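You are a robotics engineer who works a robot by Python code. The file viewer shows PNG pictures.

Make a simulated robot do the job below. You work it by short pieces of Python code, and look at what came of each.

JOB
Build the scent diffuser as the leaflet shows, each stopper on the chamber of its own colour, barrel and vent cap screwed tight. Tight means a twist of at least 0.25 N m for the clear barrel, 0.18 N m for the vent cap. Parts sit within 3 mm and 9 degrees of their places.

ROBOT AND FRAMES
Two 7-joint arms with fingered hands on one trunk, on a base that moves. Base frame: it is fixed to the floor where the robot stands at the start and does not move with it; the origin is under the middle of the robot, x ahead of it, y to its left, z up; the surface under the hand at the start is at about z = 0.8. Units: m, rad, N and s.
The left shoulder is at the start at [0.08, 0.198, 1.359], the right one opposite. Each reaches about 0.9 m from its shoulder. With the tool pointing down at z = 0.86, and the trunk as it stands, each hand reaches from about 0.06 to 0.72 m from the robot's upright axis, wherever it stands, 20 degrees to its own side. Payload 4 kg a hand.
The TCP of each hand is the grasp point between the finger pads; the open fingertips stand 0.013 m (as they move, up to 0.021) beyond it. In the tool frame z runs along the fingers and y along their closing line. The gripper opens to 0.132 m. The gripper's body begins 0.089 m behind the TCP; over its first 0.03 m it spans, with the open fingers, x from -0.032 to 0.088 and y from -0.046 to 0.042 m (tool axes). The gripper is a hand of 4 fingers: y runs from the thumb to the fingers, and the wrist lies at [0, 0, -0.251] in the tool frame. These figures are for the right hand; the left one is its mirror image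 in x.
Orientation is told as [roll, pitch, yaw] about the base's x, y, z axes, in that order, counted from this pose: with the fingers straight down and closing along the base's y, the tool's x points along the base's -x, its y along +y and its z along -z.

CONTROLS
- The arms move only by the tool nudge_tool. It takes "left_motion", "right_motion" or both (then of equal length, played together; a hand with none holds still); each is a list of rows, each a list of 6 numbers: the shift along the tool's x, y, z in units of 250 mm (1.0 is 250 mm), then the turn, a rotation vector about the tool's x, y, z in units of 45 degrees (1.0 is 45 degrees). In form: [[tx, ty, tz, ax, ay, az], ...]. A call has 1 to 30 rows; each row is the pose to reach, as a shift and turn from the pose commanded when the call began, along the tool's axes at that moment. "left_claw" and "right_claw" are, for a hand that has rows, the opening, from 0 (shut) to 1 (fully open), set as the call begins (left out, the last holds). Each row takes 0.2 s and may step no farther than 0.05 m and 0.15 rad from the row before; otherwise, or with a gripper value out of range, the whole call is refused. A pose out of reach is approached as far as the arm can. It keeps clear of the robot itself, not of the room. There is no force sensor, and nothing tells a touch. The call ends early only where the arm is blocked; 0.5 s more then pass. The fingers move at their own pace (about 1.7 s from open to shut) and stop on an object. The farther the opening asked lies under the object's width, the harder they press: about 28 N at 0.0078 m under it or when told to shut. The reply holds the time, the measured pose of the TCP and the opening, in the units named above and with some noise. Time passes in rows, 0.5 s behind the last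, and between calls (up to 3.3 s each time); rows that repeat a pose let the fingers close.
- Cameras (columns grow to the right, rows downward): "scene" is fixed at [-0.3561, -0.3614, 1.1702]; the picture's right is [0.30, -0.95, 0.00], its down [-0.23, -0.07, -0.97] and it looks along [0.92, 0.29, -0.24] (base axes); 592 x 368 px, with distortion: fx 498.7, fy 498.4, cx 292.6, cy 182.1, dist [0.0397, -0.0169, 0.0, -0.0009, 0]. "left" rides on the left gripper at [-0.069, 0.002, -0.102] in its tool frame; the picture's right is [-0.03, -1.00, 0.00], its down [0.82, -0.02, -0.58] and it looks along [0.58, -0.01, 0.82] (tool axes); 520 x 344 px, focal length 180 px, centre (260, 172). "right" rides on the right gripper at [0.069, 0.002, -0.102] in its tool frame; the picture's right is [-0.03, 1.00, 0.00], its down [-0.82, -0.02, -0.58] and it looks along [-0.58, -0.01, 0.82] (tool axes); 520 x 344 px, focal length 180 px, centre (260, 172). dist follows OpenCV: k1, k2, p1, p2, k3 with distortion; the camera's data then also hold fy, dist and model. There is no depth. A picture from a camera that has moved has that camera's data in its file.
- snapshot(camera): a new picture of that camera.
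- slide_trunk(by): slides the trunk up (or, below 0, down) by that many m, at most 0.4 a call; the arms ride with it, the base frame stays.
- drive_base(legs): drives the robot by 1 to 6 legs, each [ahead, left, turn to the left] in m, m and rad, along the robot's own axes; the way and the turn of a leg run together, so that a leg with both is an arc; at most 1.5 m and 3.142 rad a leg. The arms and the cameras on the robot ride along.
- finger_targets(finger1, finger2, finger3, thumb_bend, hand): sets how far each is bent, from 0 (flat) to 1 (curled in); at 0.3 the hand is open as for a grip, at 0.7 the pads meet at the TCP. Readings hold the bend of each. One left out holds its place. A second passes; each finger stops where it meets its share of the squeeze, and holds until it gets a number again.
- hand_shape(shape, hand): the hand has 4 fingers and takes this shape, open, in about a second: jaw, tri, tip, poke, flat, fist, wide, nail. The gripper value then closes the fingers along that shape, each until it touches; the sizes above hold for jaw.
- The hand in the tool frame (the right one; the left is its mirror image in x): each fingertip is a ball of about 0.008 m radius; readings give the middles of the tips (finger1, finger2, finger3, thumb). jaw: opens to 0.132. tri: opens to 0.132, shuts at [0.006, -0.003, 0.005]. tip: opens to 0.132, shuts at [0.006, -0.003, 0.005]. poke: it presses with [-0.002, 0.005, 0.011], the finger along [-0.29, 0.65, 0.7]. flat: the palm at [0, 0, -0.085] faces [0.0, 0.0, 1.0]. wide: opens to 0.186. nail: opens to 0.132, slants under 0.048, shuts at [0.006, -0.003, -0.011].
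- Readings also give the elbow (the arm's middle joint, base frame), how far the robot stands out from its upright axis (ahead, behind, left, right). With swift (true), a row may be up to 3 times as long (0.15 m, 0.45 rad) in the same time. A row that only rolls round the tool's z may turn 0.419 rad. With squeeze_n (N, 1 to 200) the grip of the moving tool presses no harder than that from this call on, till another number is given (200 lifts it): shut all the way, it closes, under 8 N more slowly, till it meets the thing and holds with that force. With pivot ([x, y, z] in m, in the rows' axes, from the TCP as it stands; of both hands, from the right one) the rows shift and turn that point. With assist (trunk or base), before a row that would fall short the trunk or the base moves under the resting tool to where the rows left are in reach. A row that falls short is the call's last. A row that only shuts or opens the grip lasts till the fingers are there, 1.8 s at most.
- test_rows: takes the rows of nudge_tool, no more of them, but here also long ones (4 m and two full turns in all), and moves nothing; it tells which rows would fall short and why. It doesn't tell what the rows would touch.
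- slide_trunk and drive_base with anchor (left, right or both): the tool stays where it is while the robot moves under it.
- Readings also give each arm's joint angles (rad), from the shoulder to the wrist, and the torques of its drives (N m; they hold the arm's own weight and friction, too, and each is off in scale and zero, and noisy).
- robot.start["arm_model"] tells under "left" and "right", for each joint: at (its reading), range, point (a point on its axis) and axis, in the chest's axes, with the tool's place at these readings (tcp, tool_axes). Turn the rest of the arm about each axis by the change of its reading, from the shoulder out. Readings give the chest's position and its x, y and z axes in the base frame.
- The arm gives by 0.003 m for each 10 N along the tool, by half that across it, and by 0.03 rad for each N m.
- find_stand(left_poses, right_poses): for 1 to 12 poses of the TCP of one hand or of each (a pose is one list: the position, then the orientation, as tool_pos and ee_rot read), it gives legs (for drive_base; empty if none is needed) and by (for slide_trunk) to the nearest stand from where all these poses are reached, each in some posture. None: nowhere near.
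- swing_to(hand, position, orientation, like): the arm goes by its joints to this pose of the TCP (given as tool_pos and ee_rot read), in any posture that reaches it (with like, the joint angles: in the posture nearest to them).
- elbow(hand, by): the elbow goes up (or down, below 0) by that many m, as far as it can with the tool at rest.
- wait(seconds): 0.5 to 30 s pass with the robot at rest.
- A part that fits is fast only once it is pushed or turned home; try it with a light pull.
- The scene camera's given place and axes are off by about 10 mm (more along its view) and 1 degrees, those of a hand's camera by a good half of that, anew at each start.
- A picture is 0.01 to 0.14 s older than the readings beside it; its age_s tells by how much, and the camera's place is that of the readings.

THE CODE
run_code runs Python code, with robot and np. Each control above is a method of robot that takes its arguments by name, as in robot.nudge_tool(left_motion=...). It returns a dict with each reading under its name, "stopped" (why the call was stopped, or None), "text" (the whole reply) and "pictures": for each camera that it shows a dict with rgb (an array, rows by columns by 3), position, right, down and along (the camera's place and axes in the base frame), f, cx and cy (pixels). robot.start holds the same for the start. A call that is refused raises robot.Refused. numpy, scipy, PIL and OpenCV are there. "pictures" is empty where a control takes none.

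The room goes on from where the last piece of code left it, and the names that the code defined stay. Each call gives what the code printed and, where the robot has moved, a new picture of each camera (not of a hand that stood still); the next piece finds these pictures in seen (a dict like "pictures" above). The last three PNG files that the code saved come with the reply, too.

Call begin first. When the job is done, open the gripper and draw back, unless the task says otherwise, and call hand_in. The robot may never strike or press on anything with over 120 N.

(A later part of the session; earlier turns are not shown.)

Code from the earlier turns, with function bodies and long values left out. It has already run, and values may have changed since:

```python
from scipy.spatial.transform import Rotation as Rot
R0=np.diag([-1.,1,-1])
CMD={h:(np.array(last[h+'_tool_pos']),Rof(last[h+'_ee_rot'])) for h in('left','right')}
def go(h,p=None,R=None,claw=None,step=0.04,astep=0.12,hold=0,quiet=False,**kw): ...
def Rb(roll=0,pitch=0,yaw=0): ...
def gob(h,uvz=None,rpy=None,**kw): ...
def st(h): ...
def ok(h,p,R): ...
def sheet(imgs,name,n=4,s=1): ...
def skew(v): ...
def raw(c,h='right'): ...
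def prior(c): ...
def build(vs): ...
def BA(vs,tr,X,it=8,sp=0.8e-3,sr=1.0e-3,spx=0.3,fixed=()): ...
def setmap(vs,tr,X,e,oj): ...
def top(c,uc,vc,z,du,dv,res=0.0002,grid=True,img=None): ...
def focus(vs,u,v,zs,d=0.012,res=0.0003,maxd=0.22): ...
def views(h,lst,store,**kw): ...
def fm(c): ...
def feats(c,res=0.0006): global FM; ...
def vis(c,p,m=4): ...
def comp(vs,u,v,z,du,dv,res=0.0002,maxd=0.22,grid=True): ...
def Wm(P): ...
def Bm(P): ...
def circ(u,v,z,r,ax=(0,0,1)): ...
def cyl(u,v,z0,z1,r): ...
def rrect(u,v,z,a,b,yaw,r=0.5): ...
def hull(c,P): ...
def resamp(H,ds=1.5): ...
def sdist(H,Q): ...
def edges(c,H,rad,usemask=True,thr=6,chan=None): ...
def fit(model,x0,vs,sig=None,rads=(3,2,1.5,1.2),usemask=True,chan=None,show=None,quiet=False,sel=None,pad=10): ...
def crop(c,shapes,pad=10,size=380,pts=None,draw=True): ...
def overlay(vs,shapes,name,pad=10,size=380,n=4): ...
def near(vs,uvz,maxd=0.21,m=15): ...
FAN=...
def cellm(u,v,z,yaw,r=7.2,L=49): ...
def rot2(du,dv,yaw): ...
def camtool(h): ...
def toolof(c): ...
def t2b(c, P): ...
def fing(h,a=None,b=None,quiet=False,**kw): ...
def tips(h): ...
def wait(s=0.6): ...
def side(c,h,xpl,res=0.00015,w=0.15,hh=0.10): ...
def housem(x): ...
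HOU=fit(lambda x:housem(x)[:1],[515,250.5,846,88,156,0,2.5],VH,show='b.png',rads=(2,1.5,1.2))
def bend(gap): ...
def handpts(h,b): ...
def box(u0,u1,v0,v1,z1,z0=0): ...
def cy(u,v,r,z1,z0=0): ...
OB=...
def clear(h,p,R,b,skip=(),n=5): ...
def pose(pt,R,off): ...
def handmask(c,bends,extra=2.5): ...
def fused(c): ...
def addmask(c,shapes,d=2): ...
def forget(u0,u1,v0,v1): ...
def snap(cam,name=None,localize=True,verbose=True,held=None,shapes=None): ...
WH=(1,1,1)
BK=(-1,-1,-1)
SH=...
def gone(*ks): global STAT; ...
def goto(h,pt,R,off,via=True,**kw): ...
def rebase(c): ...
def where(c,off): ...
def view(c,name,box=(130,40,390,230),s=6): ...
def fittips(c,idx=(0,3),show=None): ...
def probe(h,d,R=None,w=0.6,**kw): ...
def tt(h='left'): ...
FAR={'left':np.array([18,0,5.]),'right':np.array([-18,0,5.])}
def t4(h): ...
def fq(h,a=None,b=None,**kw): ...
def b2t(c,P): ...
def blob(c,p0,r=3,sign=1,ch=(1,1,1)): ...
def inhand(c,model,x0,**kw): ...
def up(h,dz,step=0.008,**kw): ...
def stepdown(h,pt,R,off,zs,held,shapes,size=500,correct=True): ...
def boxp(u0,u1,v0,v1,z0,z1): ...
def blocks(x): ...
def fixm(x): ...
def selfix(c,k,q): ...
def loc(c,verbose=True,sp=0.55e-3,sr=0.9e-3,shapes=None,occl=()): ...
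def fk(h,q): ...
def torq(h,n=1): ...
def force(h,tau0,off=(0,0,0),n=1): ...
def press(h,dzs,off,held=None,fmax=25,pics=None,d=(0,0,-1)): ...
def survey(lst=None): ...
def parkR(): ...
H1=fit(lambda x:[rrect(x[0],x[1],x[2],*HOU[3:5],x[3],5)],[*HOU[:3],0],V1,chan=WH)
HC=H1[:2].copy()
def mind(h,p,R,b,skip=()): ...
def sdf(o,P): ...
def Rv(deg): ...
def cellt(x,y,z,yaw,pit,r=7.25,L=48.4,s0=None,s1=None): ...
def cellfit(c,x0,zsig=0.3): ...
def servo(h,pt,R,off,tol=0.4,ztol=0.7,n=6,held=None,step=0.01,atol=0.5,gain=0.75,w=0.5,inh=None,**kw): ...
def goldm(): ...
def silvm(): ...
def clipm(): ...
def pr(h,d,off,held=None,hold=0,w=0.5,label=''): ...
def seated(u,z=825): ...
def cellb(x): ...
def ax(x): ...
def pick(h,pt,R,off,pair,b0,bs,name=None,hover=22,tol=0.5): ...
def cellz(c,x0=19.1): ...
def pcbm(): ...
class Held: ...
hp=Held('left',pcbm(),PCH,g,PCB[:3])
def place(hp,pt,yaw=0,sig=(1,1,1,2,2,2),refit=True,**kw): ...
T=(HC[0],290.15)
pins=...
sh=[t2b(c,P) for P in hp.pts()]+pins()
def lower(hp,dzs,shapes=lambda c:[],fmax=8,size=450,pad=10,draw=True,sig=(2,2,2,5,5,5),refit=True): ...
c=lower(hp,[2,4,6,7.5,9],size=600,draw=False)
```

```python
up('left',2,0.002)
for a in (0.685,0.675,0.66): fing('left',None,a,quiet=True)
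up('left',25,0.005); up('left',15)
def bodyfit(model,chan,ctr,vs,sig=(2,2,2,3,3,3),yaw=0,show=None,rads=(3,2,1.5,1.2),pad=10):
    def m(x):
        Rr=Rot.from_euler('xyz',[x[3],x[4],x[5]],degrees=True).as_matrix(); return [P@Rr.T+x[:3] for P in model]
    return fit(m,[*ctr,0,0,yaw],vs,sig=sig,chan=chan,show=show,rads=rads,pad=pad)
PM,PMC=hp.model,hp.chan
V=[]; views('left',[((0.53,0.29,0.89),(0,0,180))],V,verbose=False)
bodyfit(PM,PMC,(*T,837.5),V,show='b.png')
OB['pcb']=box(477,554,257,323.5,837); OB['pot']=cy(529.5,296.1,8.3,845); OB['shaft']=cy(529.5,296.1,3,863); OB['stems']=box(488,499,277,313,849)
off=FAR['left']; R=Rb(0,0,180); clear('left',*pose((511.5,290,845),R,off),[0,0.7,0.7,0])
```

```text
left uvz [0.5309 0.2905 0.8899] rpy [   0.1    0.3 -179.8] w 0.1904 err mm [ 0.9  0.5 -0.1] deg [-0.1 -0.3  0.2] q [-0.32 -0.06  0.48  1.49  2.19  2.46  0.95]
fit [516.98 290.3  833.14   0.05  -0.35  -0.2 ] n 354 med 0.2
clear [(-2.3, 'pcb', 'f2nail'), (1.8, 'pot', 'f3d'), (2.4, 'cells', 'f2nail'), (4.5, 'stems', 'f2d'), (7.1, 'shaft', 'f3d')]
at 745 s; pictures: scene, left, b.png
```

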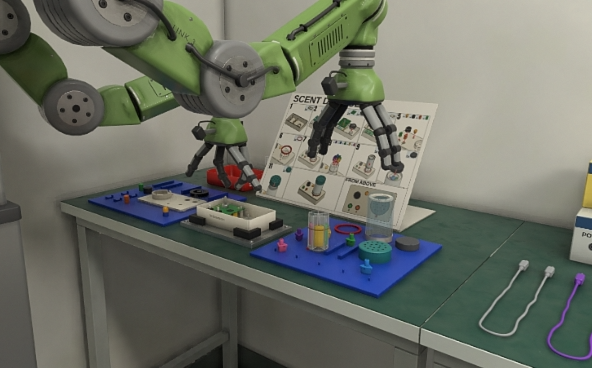

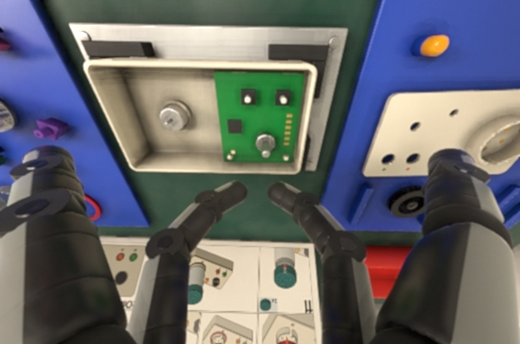

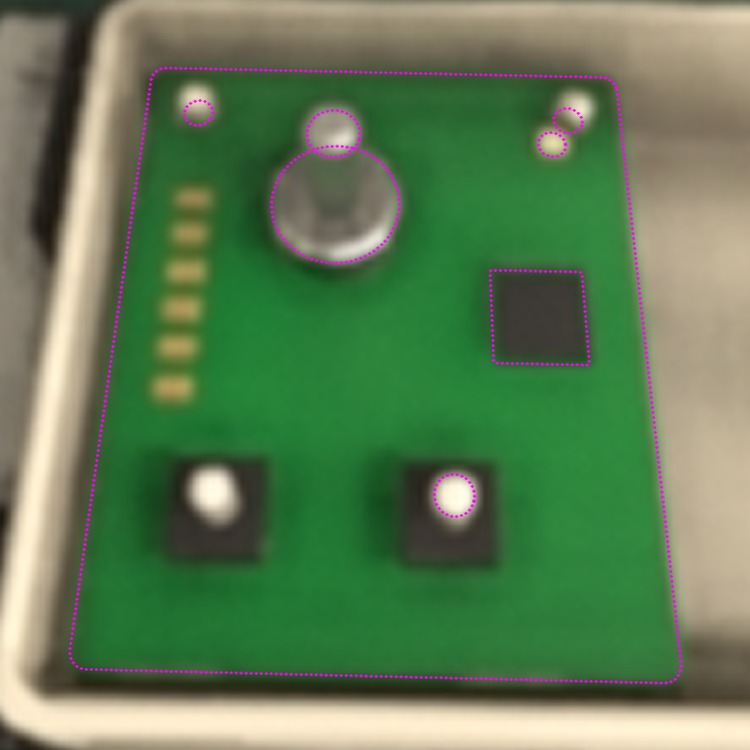

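```python
forget(470,560,250,330)
goto('left',(511.5,290,875),R,off); fq('left',None,0.68); fq('left',None,0.71)
c=servo('left',(511.5,290,851),R,off,tol=0.7,ztol=1)
c=press('left',[3,5,7,9,11,13,15],off,fmax=17,pics=lambda c:[P+[*T,836] for P in PM])
up('left',12,0.003); up('left',35); wait(); V=[snap('left')]
views('left',[((0.53,0.29,0.90),(0,0,180)),((0.52,0.31,0.90),(0,0,260)),((0.52,0.29,0.90),(0,0,100))],V,verbose=False)
bodyfit(PM,PMC,(*T,836),V,show='b.png')
```

```text
[0.0, 0.68, 0.68, 0.27] [[-18.6, 105.6, -13.8], [18.2, 11.3, 4.7], [17.8, -10.7, 5.1], [-17.7, -101.3, -11.9]] gaps near 190.9 far 6.0
    [0.0, 0.7, 0.7, 0.28] [[-18.6, 105.6, -13.8], [18.2, 6.2, 4.9], [18.6, -6.7, 5.1], [-17.7, -101.3, -11.9]] gaps near 190.9 far -3.1
  servo err [0.5  1.41 0.75] [-0.01 -0.23  0.28]
  servo err [-0.49  1.11 -0.41] [-0.04 -0.29  0.22]
  servo err [-0.34  0.17 -0.95] [-0.04 -0.29  0.23]
dz 3 pt [510.7 289.1 847.3] defl [-0.6 -1.  -0.3] F [ 1. -0. -1.] tips [[106.0, -14.0], [6.0, 5.0], [-7.0, 5.0], [-101.0, -12.0]]
dz 5 pt [510.9 288.7 845.5] defl [-0.4 -1.4 -0.1] F [ 0. -0.  0.] tips [[106.0, -14.0], [6.0, 5.0], [-7.0, 5.0], [-101.0, -12.0]]
dz 7 pt [510.6 288.8 843.3] defl [-0.8 -1.3 -0.3] F [ 1. -1. -0.] tips [[106.0, -14.0], [7.0, 4.0], [-8.0, 4.0], [-101.0, -12.0]]
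dz 9 pt [511.4 288.1 842.9] defl [ 0.  -2.1  1.2] F [0. 0. 4.] tips [[106.0, -14.0], [7.0, 4.0], [-8.0, 4.0], [-101.0, -12.0]]
dz 11 pt [511.8 287.8 842.5] defl [ 0.5 -2.3  2.8] F [-2.  0.  7.] tips [[106.0, -14.0], [6.0, 4.0], [-8.0, 4.0], [-101.0, -12.0]]
dz 13 pt [512.  288.1 842.2] defl [ 0.6 -2.   4.5] F [-2. -0. 10.] tips [[106.0, -14.0], [7.0, 3.0], [-6.0, 3.0], [-101.0, -12.0]]
dz 15 pt [512.5 287.9 842. ] defl [ 1.1 -2.2  6.2] F [-3.  1. 12.] tips [[106.0, -14.0], [6.0, 3.0], [-6.0, 3.0], [-101.0, -12.0]]
loc left pts 31 / 42 edges 586 / 715 shift [-0.4 -0.  -1.2] [-1.3 -0.1  0.1]
left uvz [0.5192 0.2865 0.8998] rpy [ -0.3   0.  100.2] w 0.1906 err mm [-0.8 -3.5 -0.2] deg [ 0.1 -0.3  0.2] q [-0.34 -0.2   0.73  1.37  2.21  2.43 -0.41]
fit [515.99 290.15 834.35  -0.63   0.86  -0.06] n 1054 med 0.33
at 775 s; pictures: scene, left, a.png, b.png
```

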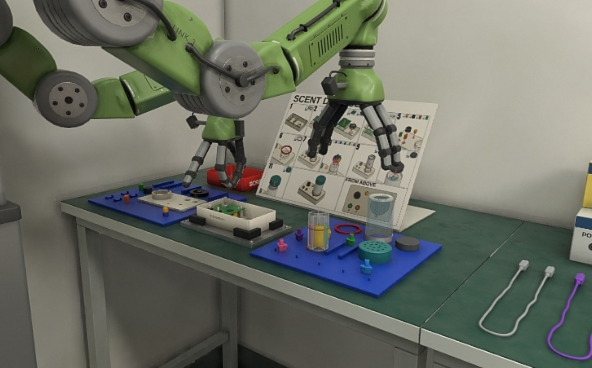

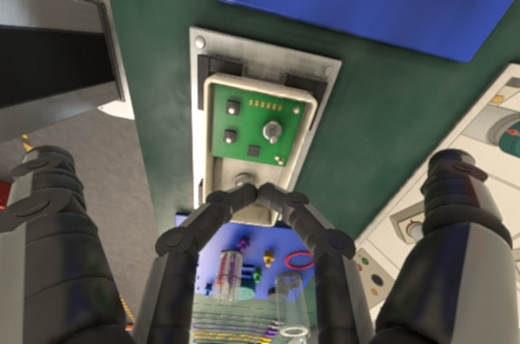

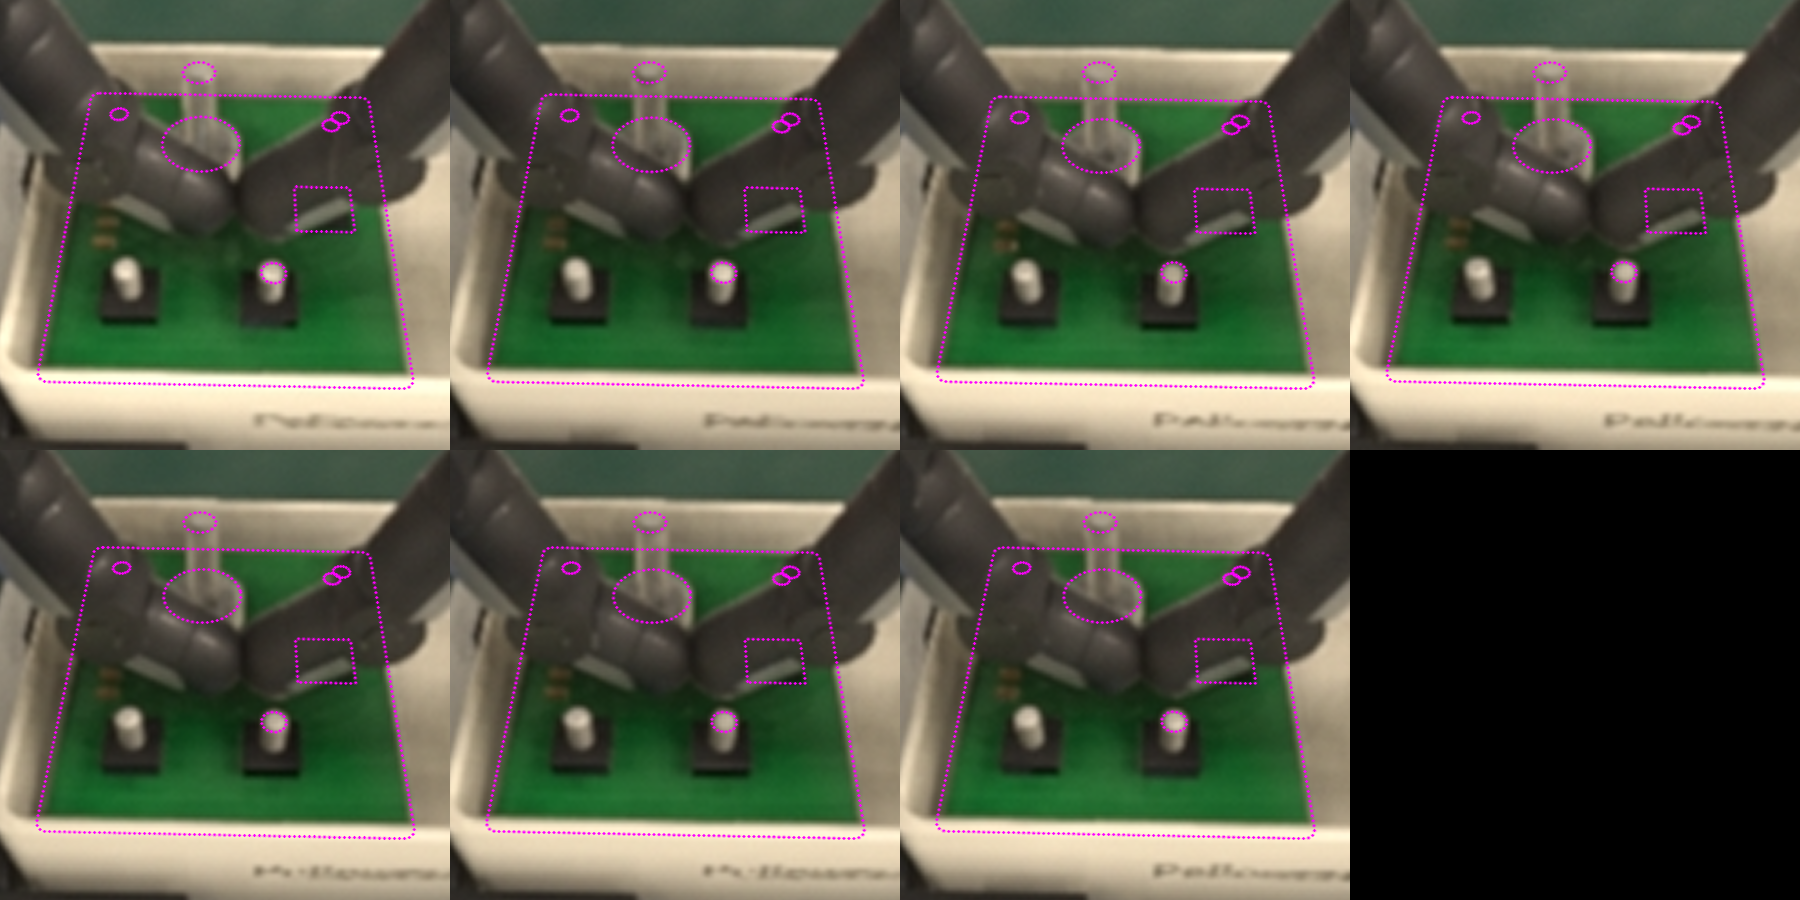

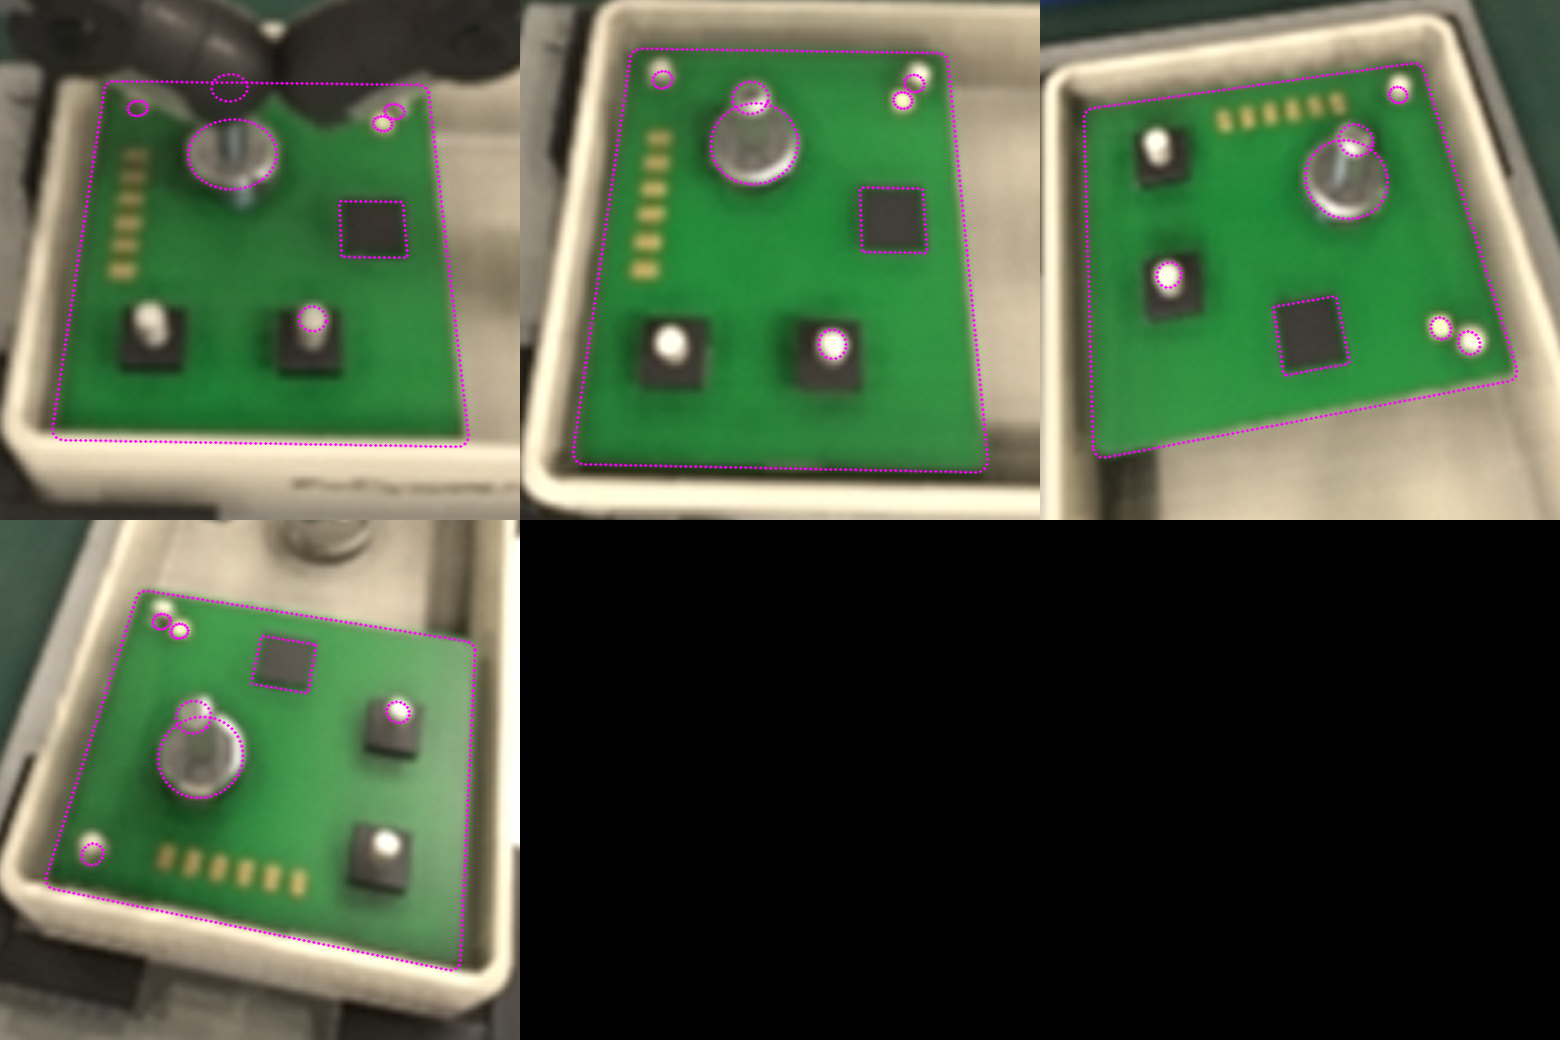

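```python
gob('left',(0.56,0.42,0.92),(0,0,100),quiet=True); gob('left',(0.60,0.50,0.90),(0,0,90),quiet=True)
fing('left',0.56,0.56,quiet=True); wait(2); t4('left')
V2=survey([((0.55,0.23,0.90),(0,10,0)),((0.515,0.285,0.90),(0,0,90)),((0.515,0.20,0.895),(0,0,90)),((0.50,0.23,0.895),(0,0,170))]); parkR()
H1=fit(lambda x:[rrect(x[0],x[1],x[2],*HOU[3:5],x[3],5)],[*H1],V2,chan=WH)
bodyfit(PM,PMC,(*T,836),V2)
HC=H1[:2].copy(); SH['rim']=(rrect(*H1[:3],*HOU[3:5],H1[3],5),WH)
sheet([crop(c,[circ(HC[0],HC[1]-36,829,10),cyl(HC[0],HC[1]-36,829,839.5,1.5)],size=700) for c in V2],'a.png',2)
```

```text
[0.41, 0.56, 0.56, 0.56] [[-18.8, 54.5, 10.6], [17.5, 31.1, 4.3], [18.2, -30.6, 4.5], [-18.4, -30.8, 4.9]] gaps near 69.5 far 45.7
right uvz [0.5    0.2294 0.895 ] rpy [  0.1   0.3 170.1] w 0.1308 err mm [-0.  -0.6  0. ] deg [-0.2 -0.3  0.1] q [-0.55 -0.2   0.85  1.18  2.29  2.31 -1.71]
fit [515.68 250.83 845.95   0.  ] n 1101 med 0.21
fit [515.81 290.34 834.7   -0.44   0.18   0.1 ] n 1213 med 0.24
at 801 s; pictures: scene, left, a.png
```

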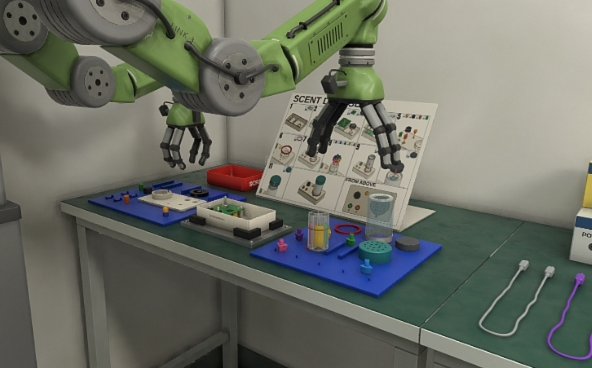

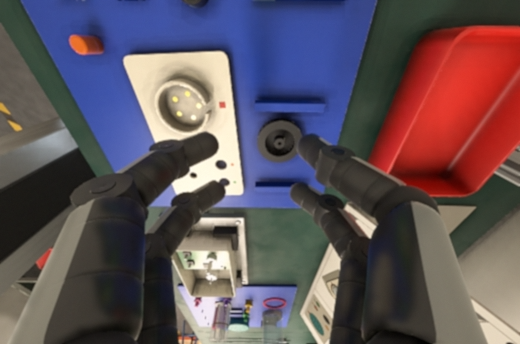

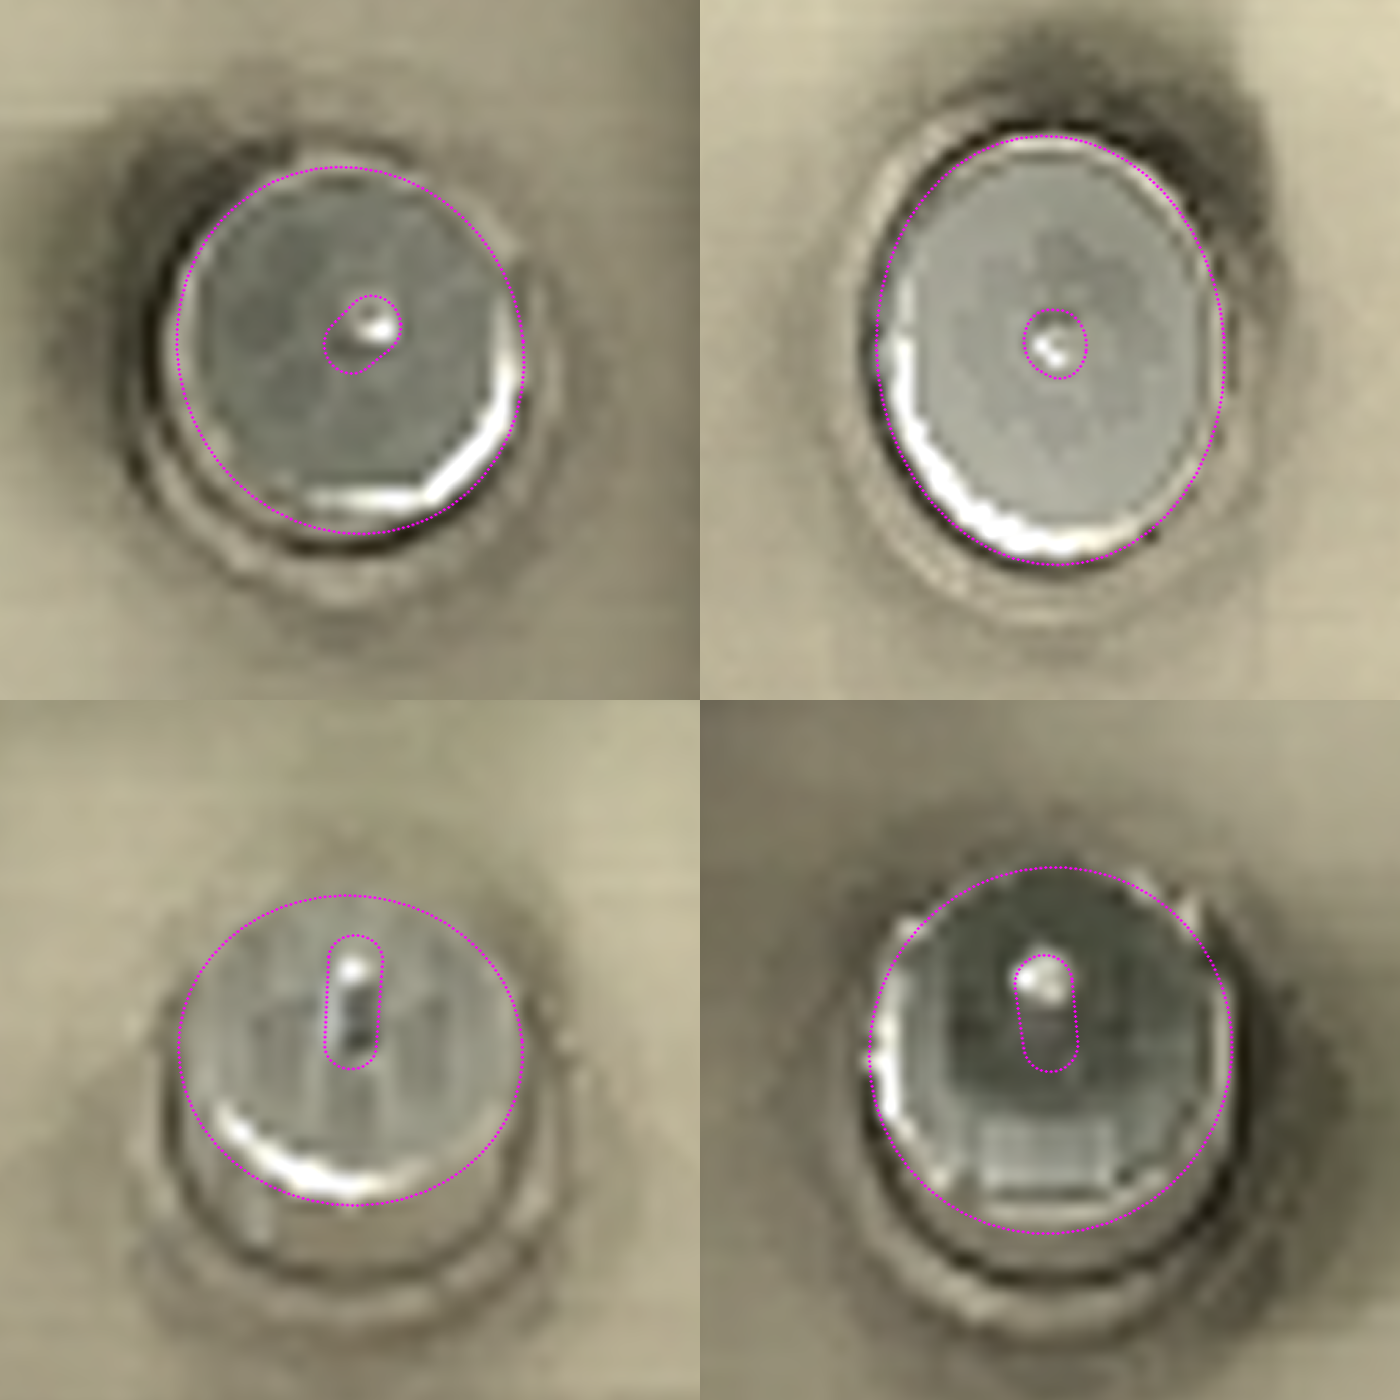

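```python
wait(1); t4('left')
TCP=np.array([0,0,5.]); R=Rb(0,0,90); pt=(FAN[0],FAN[1],818.3)
clear('left',*pose(pt,R,TCP),[0.57]*4,['fan'])
fing('left',0.57,0.57,quiet=True)
goto('left',(*pt[:2],865),R,TCP,step=0.02)
c=servo('left',(*pt[:2],835),R,TCP,tol=1,ztol=1.5,n=3)
c=servo('left',(*pt[:2],821),R,TCP,tol=0.6,ztol=1,n=4,gain=0.6,step=0.005); t4('left')
fq('left',0.58,0.58)
tau0=torq('left',2)
c=servo('left',pt,R,TCP,tol=0.7,ztol=0.45,n=6,gain=0.6,step=0.002); t4('left'); print(force('left',tau0,TCP,2))
for b in (0.588,0.596,0.604,0.615): fq('left',b,b)
g=snap('left','f_grip'); view(g,'a.png',(150,90,370,250),7)
```

```text
[0.56, 0.56, 0.56, 0.56] [[-18.0, 31.3, 5.9], [17.5, 31.1, 4.3], [18.2, -30.6, 4.5], [-18.4, -30.8, 4.9]] gaps near 46.1 far 45.7
clear [(-0.9, 'mat', 'f1nail'), (2.1, 'cover', 'f1d'), (6.6, 'rail1', 'thd'), (17.0, 'collar', 'f1m'), (28.4, 'rail2', 'f3d')]
  servo err [-1.38 -0.01  2.77] [ 0.18 -0.18 -0.22]
  servo err [ 0.81 -0.   -0.72] [ 0.14 -0.22 -0.2 ]
  servo err [ 1.05 -1.15  0.07] [ 0.14 -0.19 -0.18]
  servo err [ 0.62 -0.88 -0.79] [ 0.17 -0.17 -0.17]
  servo err [ 0.55  0.19 -0.38] [ 0.16 -0.17 -0.19]
    [0.56, 0.56, 0.56, 0.56] [[-18.0, 31.3, 5.9], [17.5, 31.1, 4.3], [18.2, -30.6, 4.5], [-18.4, -30.8, 4.9]] gaps near 46.1 far 45.7
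    [0.57, 0.57, 0.57, 0.57] [[-17.6, 29.6, 5.5], [18.0, 30.1, 4.8], [18.4, -30.2, 4.6], [-18.2, -28.4, 5.0]] gaps near 42.0 far 44.3
  servo err [ 0.47 -0.25 -0.53] [ 0.15 -0.17 -0.19]
  servo err [ 0.01  0.   -0.31] [ 0.15 -0.18 -0.19]
    [0.57, 0.57, 0.57, 0.57] [[-19.1, 30.3, 5.4], [18.0, 30.1, 4.8], [18.4, -30.2, 4.6], [-18.2, -28.4, 5.0]] gaps near 42.7 far 44.3
[-0.3525  0.1545 -0.0798]
    [0.58, 0.58, 0.58, 0.58] [[-17.6, 28.2, 5.4], [17.6, 27.5, 5.0], [17.9, -27.6, 4.3], [-17.5, -28.3, 5.4]] gaps near 40.5 far 39.1
    [0.59, 0.59, 0.59, 0.59] [[-18.3, 26.4, 6.1], [17.4, 26.1, 4.5], [18.6, -26.0, 4.7], [-18.0, -26.2, 4.1]] gaps near 36.6 far 36.1
    [0.6, 0.6, 0.6, 0.6] [[-18.4, 24.7, 4.7], [18.0, 24.5, 5.3], [18.5, -25.0, 5.0], [-18.8, -24.9, 4.9]] gaps near 33.6 far 33.5
    [0.6, 0.61, 0.61, 0.6] [[-18.4, 24.7, 4.7], [17.5, 23.2, 5.1], [17.8, -24.4, 5.7], [-19.2, -23.2, 3.5]] gaps near 31.9 far 31.6
loc left pts 1 / 4 edges 412 / 467 shift [ 0.8  1.  -0.4] [ 0.6 -0.3 -0.7]
at 818 s; pictures: scene, left, a.png
```

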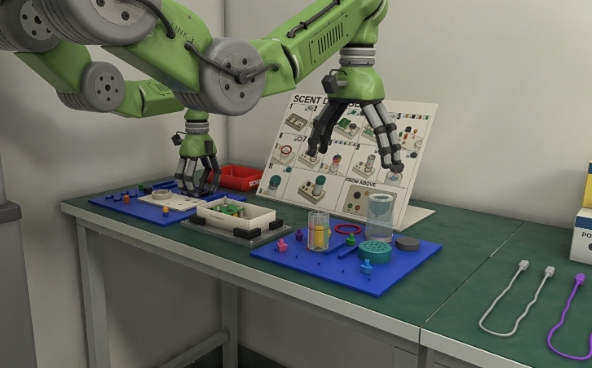

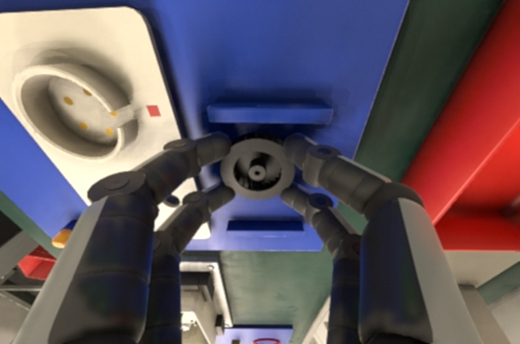

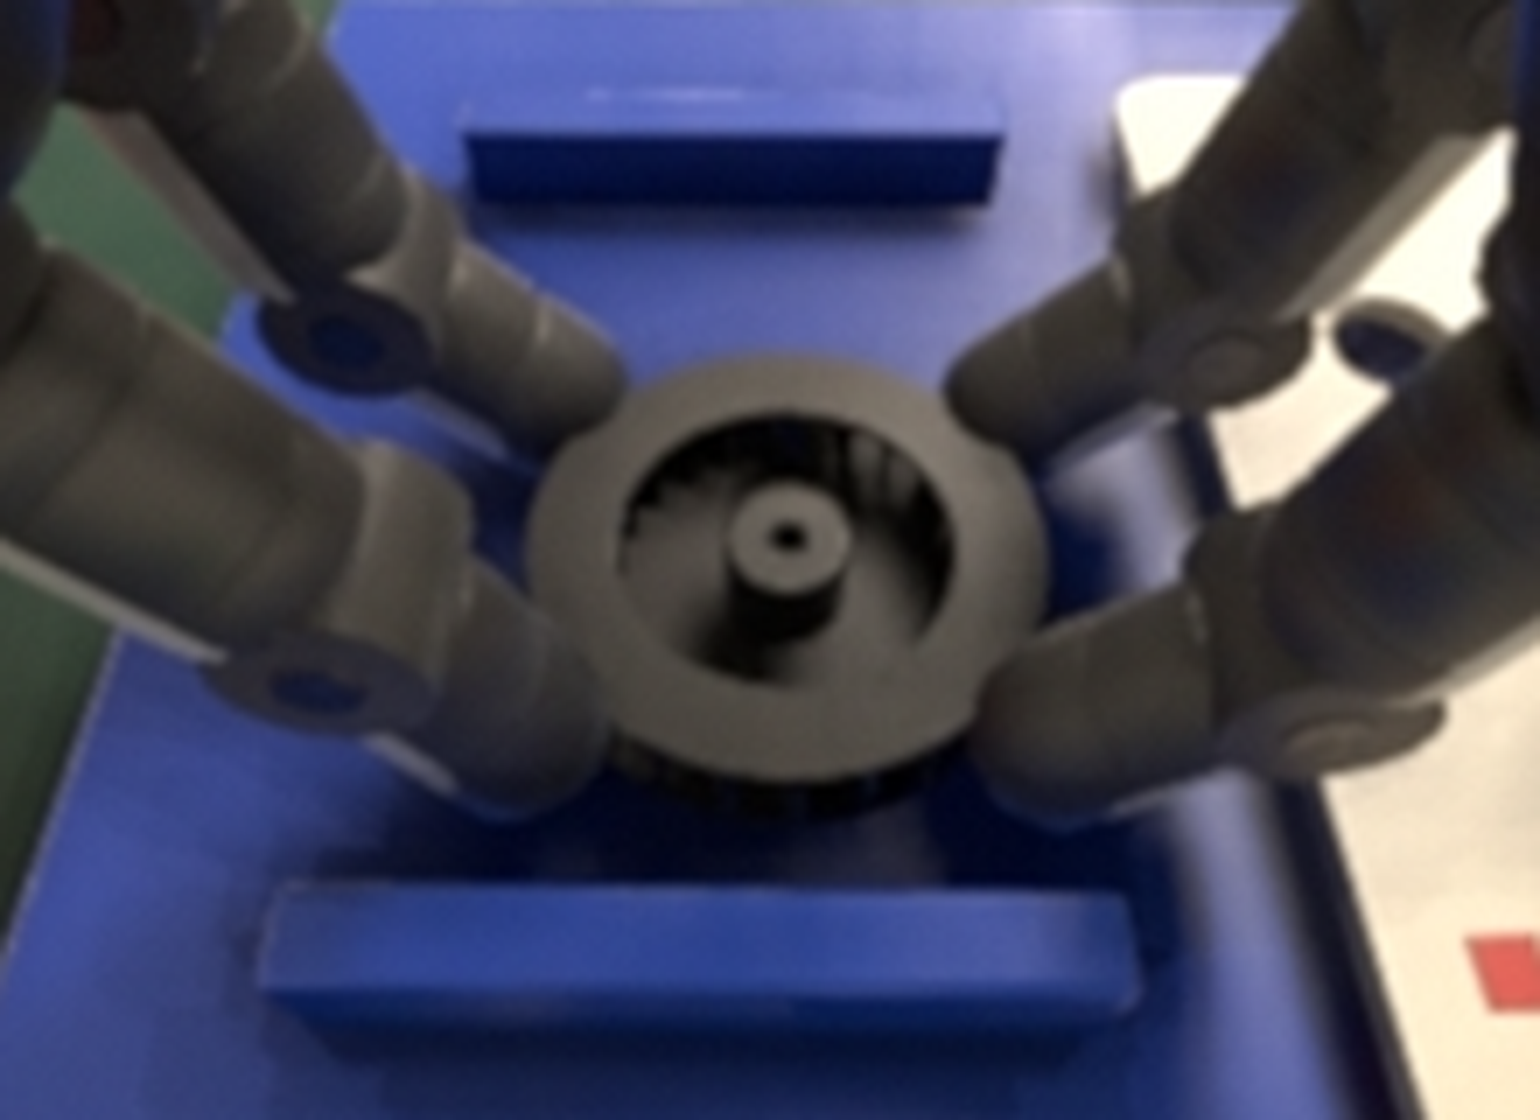

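```python
FMOD=[circ(0,0,9.72,FAN[3]),circ(0,0,9.72,FAN[4]),circ(0,0,10.3,FAN[5]),circ(0,0,10.3,1.4)]; FCH=[None,BK,WH,BK]
hf=Held('left',FMOD,FCH,g,(FAN[0],FAN[1],809.0)); print(hf.o); hf.update(g,sig=(2,2,0.15,0.3,0.3,0.1)); hf.state(g); print(hf.o)
gone('fan','fani'); forget(595,650,455,512); up('left',6,0.002); wait(); t4('left')
up('left',24,0.006); wait(); t4('left')
c=snap('left',held=hf.mask()); o0=hf.o.copy(); hf.update(c,sig=(0.3,0.3,2,2,2,0.1),show='a.png'); hf.state(c); print(hf.o)
```

```text
[ 0.1461 -0.0566 13.6098]
fit [-0.1  -0.09  0.09 -0.02 -0.09 -0.  ] n 203 med 0.24
part at [623.6  484.31 809.09] rot [-0.02 -0.09 -0.  ]
[ 0.2403  0.0423 13.5198]
    [0.6, 0.61, 0.61, 0.6] [[-18.4, 24.7, 4.7], [17.5, 23.2, 5.1], [17.8, -24.4, 5.7], [-19.2, -23.2, 3.5]] gaps near 31.9 far 31.6
    [0.61, 0.61, 0.61, 0.6] [[-18.4, 24.7, 4.7], [17.5, 23.2, 5.1], [17.8, -24.4, 5.7], [-19.2, -23.2, 3.5]] gaps near 31.9 far 31.6
loc left pts 2 / 3 edges 294 / 317 shift [-0.3  0.7 -0.2] [ 0.7 -0.   0.1]
fit [ 0.14 -0.17  0.12 -0.67 -0.41  0.  ] n 205 med 0.21
part at [623.94 483.55 839.18] rot [-0.76 -0.6  -0.02]
[ 0.4076 -0.1019 13.3979]
at 822 s; pictures: scene, left, a.png
```

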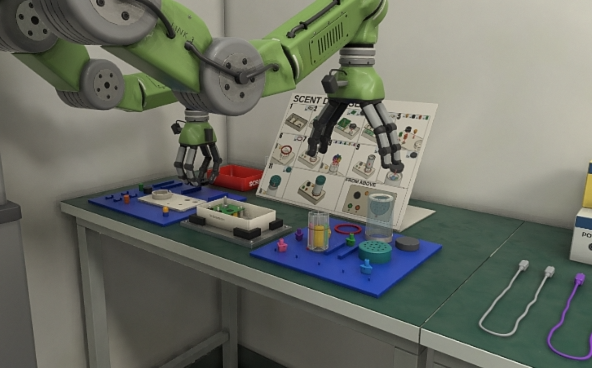

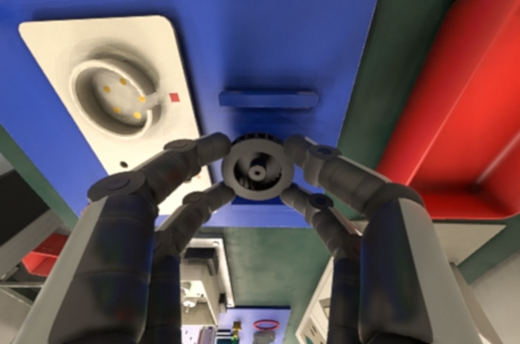

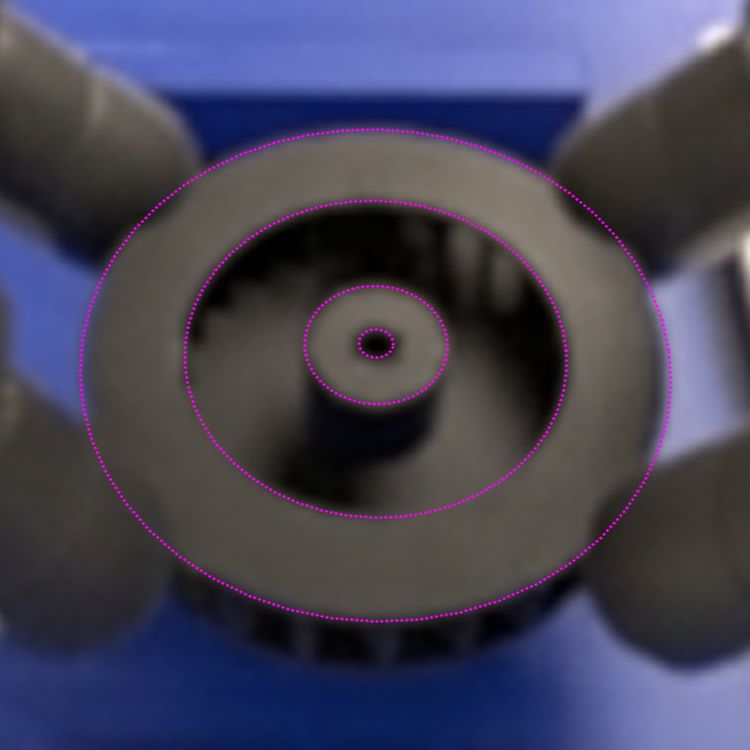

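```python
hf.o=np.array([0.28,0.0,13.5]); hf.R=R0.T@Rot.from_euler('z',-90,degrees=True).as_matrix()   # level in the hand
print(np.round(hf.toolR(90)-Rb(0,0,180),3).max())
SH['pcbin']=(rrect(515.8,290.1,835.6,76.4,66.4,0,2),(-0.5,1,-0.5),[(rrect(*H1[:3],200,200,0,5)*0+np.vstack([rrect(*H1[:3],88,156,0,5)]),-999)]) if False else None
SH.pop('pcbin')
T=(HC[0],HC[1]-35.95); R=Rb(0,0,180)
up('left',45,0.015); goto('left',(540,330,895),Rb(0,0,150),hf.o,step=0.03); goto('left',(*T,890),R,hf.o,step=0.03)
for z in (841,836,832): print(z,mind('left',*pose((*T,z),R,hf.o),[0.6]*4,['motor']))
c=servo('left',(*T,862),R,hf.o,tol=1,ztol=1.5,n=3,held=hf.mask())
c=servo('left',(*T,842),R,hf.o,tol=0.3,ztol=0.8,n=10,gain=0.5,held=hf.mask(),step=0.005); loc(c,occl=[t2b(c,hf.mask()[0])])
hf.update(c,sig=(0.3,0.3,2,2,2,0.1),apply=False)
overlay([c],[t2b(c,P) for P in hf.pts()]+[SH['rim'][0]],'a.png')
```

```text
0.0
841 (5.2, 'wR', 'f2d')
836 (2.0, 'wR', 'f1d')
832 (-0.6, 'wR', 'f1d')
  servo err [-1.11 -2.05 -0.28] [-0.18 -0.04 -0.09]
  servo err [0.79 0.5  0.53] [-0.19 -0.03 -0.11]
  servo err [-0.08  0.27 -0.33] [-0.16 -0.07 -0.14]
loc left pts 20 / 26 edges 593 / 731 shift [-0.1 -0.  -0.5] [-0.1 -0.1  1.5]
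fit [ 0.22 -0.02  0.   -0.13 -0.22  0.  ] n 186 med 0.21
at 831 s; pictures: scene, left, a.png
```

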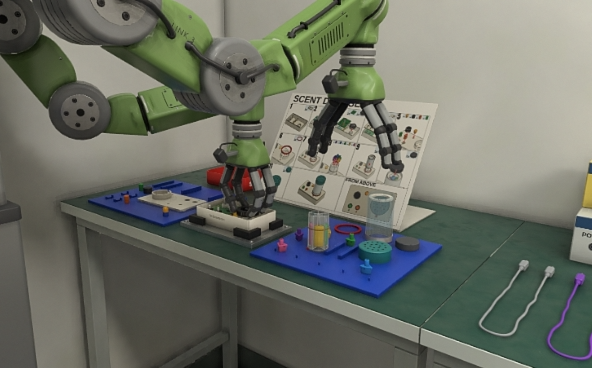

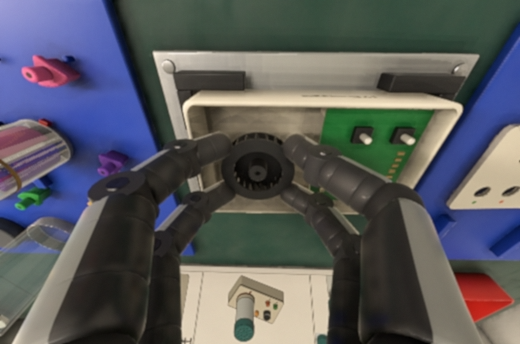

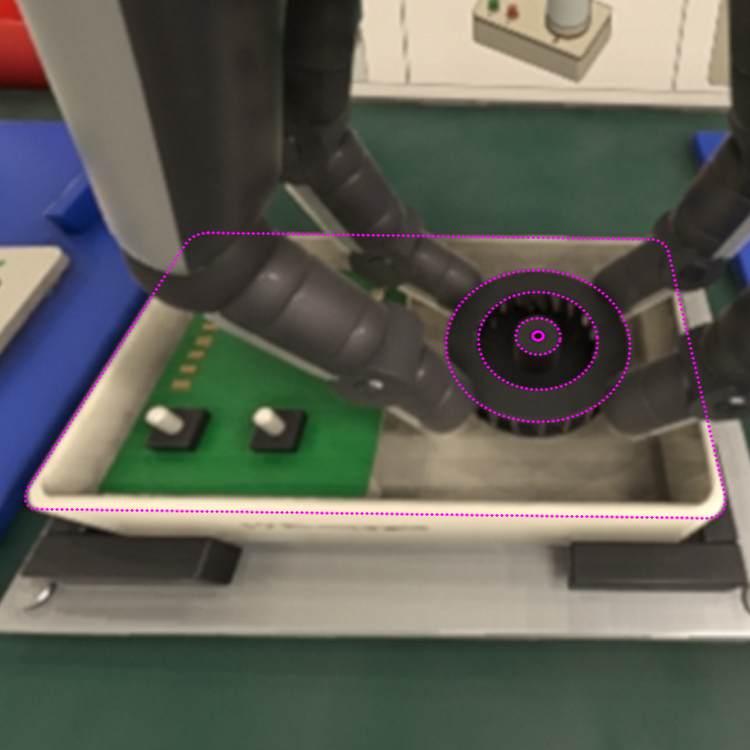

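```python
tau0=torq('left',2); ims=[]
for z in (840.3,838.8,837.3,835.8):
    c=servo('left',(*T,z),R,hf.o,tol=0.45,ztol=0.7,n=4,gain=0.5,held=hf.mask(),step=0.002)
    F=force('left',tau0,hf.o); x=hf.update(c,sig=(0.5,0.5,2,3,3,0.1),apply=False); print(z,np.round(F,1)); t4('left')
    ims.append(crop(c,[t2b(c,P) for P in hf.pts()],size=450))
    if F[2]>4 or x[2]>1.2: break
sheet(ims,'a.png',4)
```

```text
servo err [0.31 0.01 0.42] [-0.18 -0.04 -0.14]
fit [ 0.24  0.    0.03 -0.19 -0.38 -0.  ] n 191 med 0.22
840.3 [-0.1  0.1  0.1]
    [0.61, 0.61, 0.61, 0.6] [[-18.0, 23.1, 5.5], [17.5, 23.2, 5.1], [17.3, -23.1, 5.2], [-19.2, -23.2, 3.5]] gaps near 30.4 far 30.3
  servo err [ 0.13  0.47 -0.13] [-0.19 -0.06 -0.17]
  servo err [-0.15  0.1   0.23] [-0.17 -0.06 -0.08]
fit [ 0.21 -0.13 -0.   -0.31 -0.11 -0.  ] n 191 med 0.2
838.8 [ 0.1  0.4 -0. ]
    [0.61, 0.61, 0.61, 0.6] [[-18.0, 23.1, 5.5], [17.5, 23.2, 5.1], [17.3, -23.1, 5.2], [-18.6, -23.3, 4.5]] gaps near 30.4 far 30.3
  servo err [ 0.07 -0.22 -0.14] [-0.16 -0.07 -0.13]
fit [ 0.26 -0.08  0.04 -0.25 -0.55 -0.  ] n 192 med 0.21
837.3 [-0.1  0.4  0.5]
    [0.61, 0.61, 0.61, 0.6] [[-18.0, 23.1, 5.5], [17.5, 23.2, 5.1], [17.3, -23.1, 5.2], [-18.2, -22.0, 4.1]] gaps near 29.1 far 30.3
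  servo err [ 0.34  0.06 -0.23] [-0.21 -0.03 -0.15]
fit [ 0.26 -0.01  0.13 -0.25 -0.53  0.  ] n 194 med 0.21
835.8 [-0.2  0.3  0.5]
    [0.61, 0.61, 0.61, 0.6] [[-18.0, 23.1, 5.5], [17.5, 23.2, 5.1], [17.3, -23.1, 5.2], [-18.2, -22.0, 4.1]] gaps near 29.1 far 30.3
at 837 s; pictures: scene, left, a.png
```

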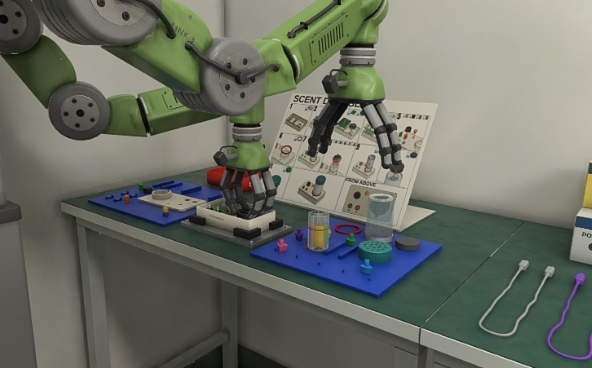

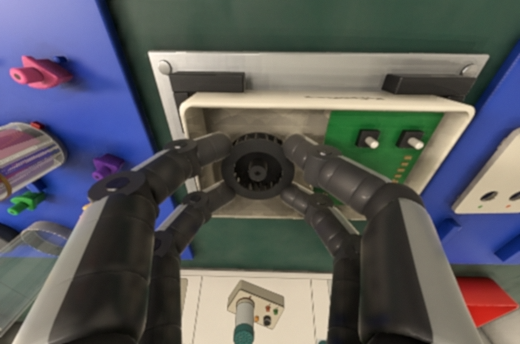

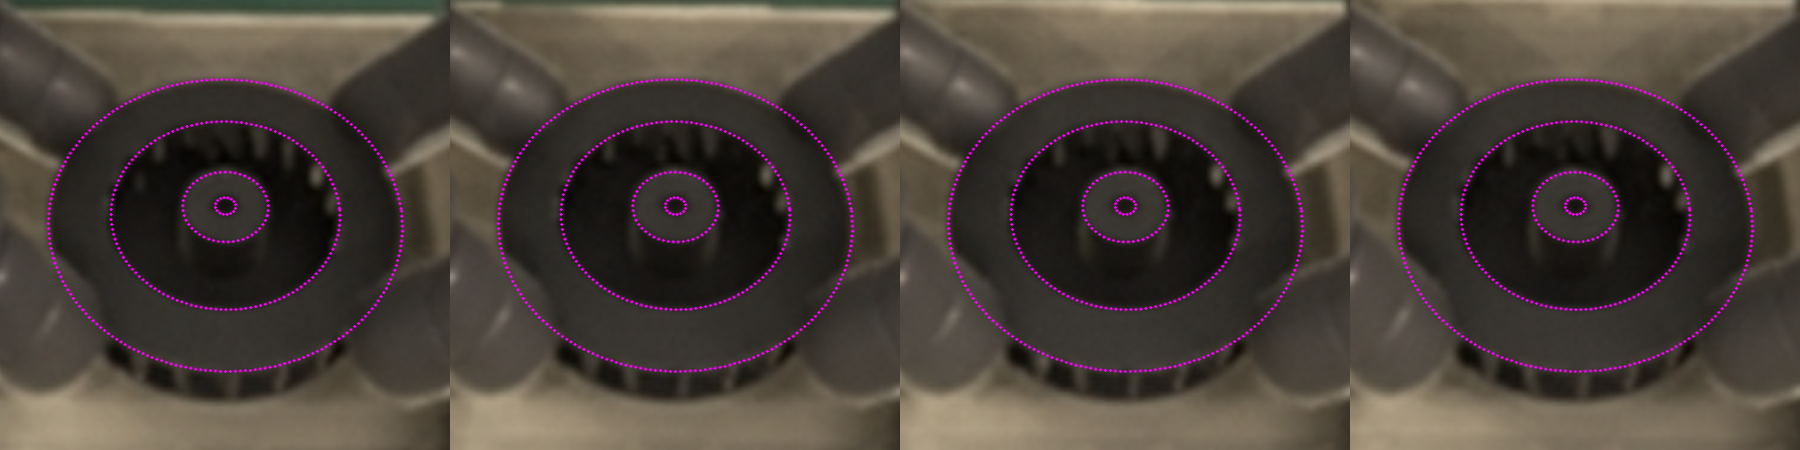

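```python
c=lower(hf,[1.8],sig=(0.5,0.5,2,3,3,0.1))
for b in (0.598,0.59,0.583): fing('left',b,b,quiet=True)
t4('left'); up('left',12,0.003); up('left',25); wait(); c=snap('left')
bodyfit(FMOD,FCH,(*T,832),[c],sig=(0.2,0.2,3,2,2,0.1))
fing('left',0.3,0.66,quiet=True); wait(1.5); fing('left',0.0,0.69,quiet=True); wait(2); fq('left',None,0.71)
off=FAR['left']; goto('left',(*T,875),R,off)
c=servo('left',(*T,856),R,off,tol=0.7,ztol=1)
c=press('left',[3,5,7,9,11,13],off,fmax=14,pics=lambda c:[P+[*T,830] for P in FMOD])
```

```text
dz 1.8 defl [-0.3 -0.2  0.2] F [ 0.  0. -0.] fit [ 0.24  0.02  0.21 -0.32 -0.16 -0.  ] n 197 med 0.2
part at [515.55 214.87 834.27] rot [-0.34  0.05 89.85]
    [0.59, 0.59, 0.58, 0.58] [[-18.5, 25.3, 6.1], [17.7, 24.7, 7.3], [17.1, -26.7, 5.1], [-19.1, -28.3, 5.7]] gaps near 37.6 far 35.5
loc left pts 34 / 39 edges 510 / 649 shift [ 0.2  0.3 -0.2] [ 0.7 -0.7  0.6]
fit [515.76 214.99 830.98  -0.8   -0.33  -0.  ] n 197 med 0.22
    [0.0, 0.7, 0.71, 0.23] [[-18.6, 105.7, -15.2], [17.1, 6.6, 4.2], [18.0, -7.7, 3.2], [-19.4, -102.4, -13.3]] gaps near 192.1 far -1.6
  servo err [ 0.73  0.76 -0.63] [ 0.05 -0.39 -0.11]
  servo err [ 0.73  0.78 -0.68] [ 0.05 -0.38 -0.11]
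  servo err [0.26 0.58 0.86] [ 0.01 -0.36 -0.12]
dz 3 pt [514.9 214.6 853.8] defl [-0.9 -0.5  0.3] F [ 0. -0.  0.] tips [[106.0, -16.0], [7.0, 4.0], [-8.0, 3.0], [-102.0, -13.0]]
dz 5 pt [514.8 215.7 852. ] defl [-1.1  0.6  0.4] F [-0.  0.  1.] tips [[106.0, -16.0], [7.0, 4.0], [-8.0, 3.0], [-102.0, -13.0]]
dz 7 pt [515.2 214.8 849.8] defl [-0.7 -0.3  0.2] F [-1.  0.  3.] tips [[106.0, -16.0], [6.0, 5.0], [-8.0, 3.0], [-102.0, -13.0]]
dz 9 pt [515.1 214.1 849.3] defl [-0.7 -1.   1.7] F [-0.  0.  5.] tips [[106.0, -16.0], [6.0, 5.0], [-8.0, 5.0], [-102.0, -13.0]]
dz 11 pt [515.2 213.9 849.2] defl [-0.6 -1.2  3.6] F [-2. -0.  6.] tips [[106.0, -16.0], [6.0, 5.0], [-8.0, 5.0], [-102.0, -13.0]]
dz 13 pt [515.3 213.7 848.5] defl [-0.6 -1.5  4.8] F [-2.  3. 10.] tips [[106.0, -16.0], [7.0, 3.0], [-8.0, 5.0], [-102.0, -13.0]]
at 866 s; pictures: scene, left, a.png
```

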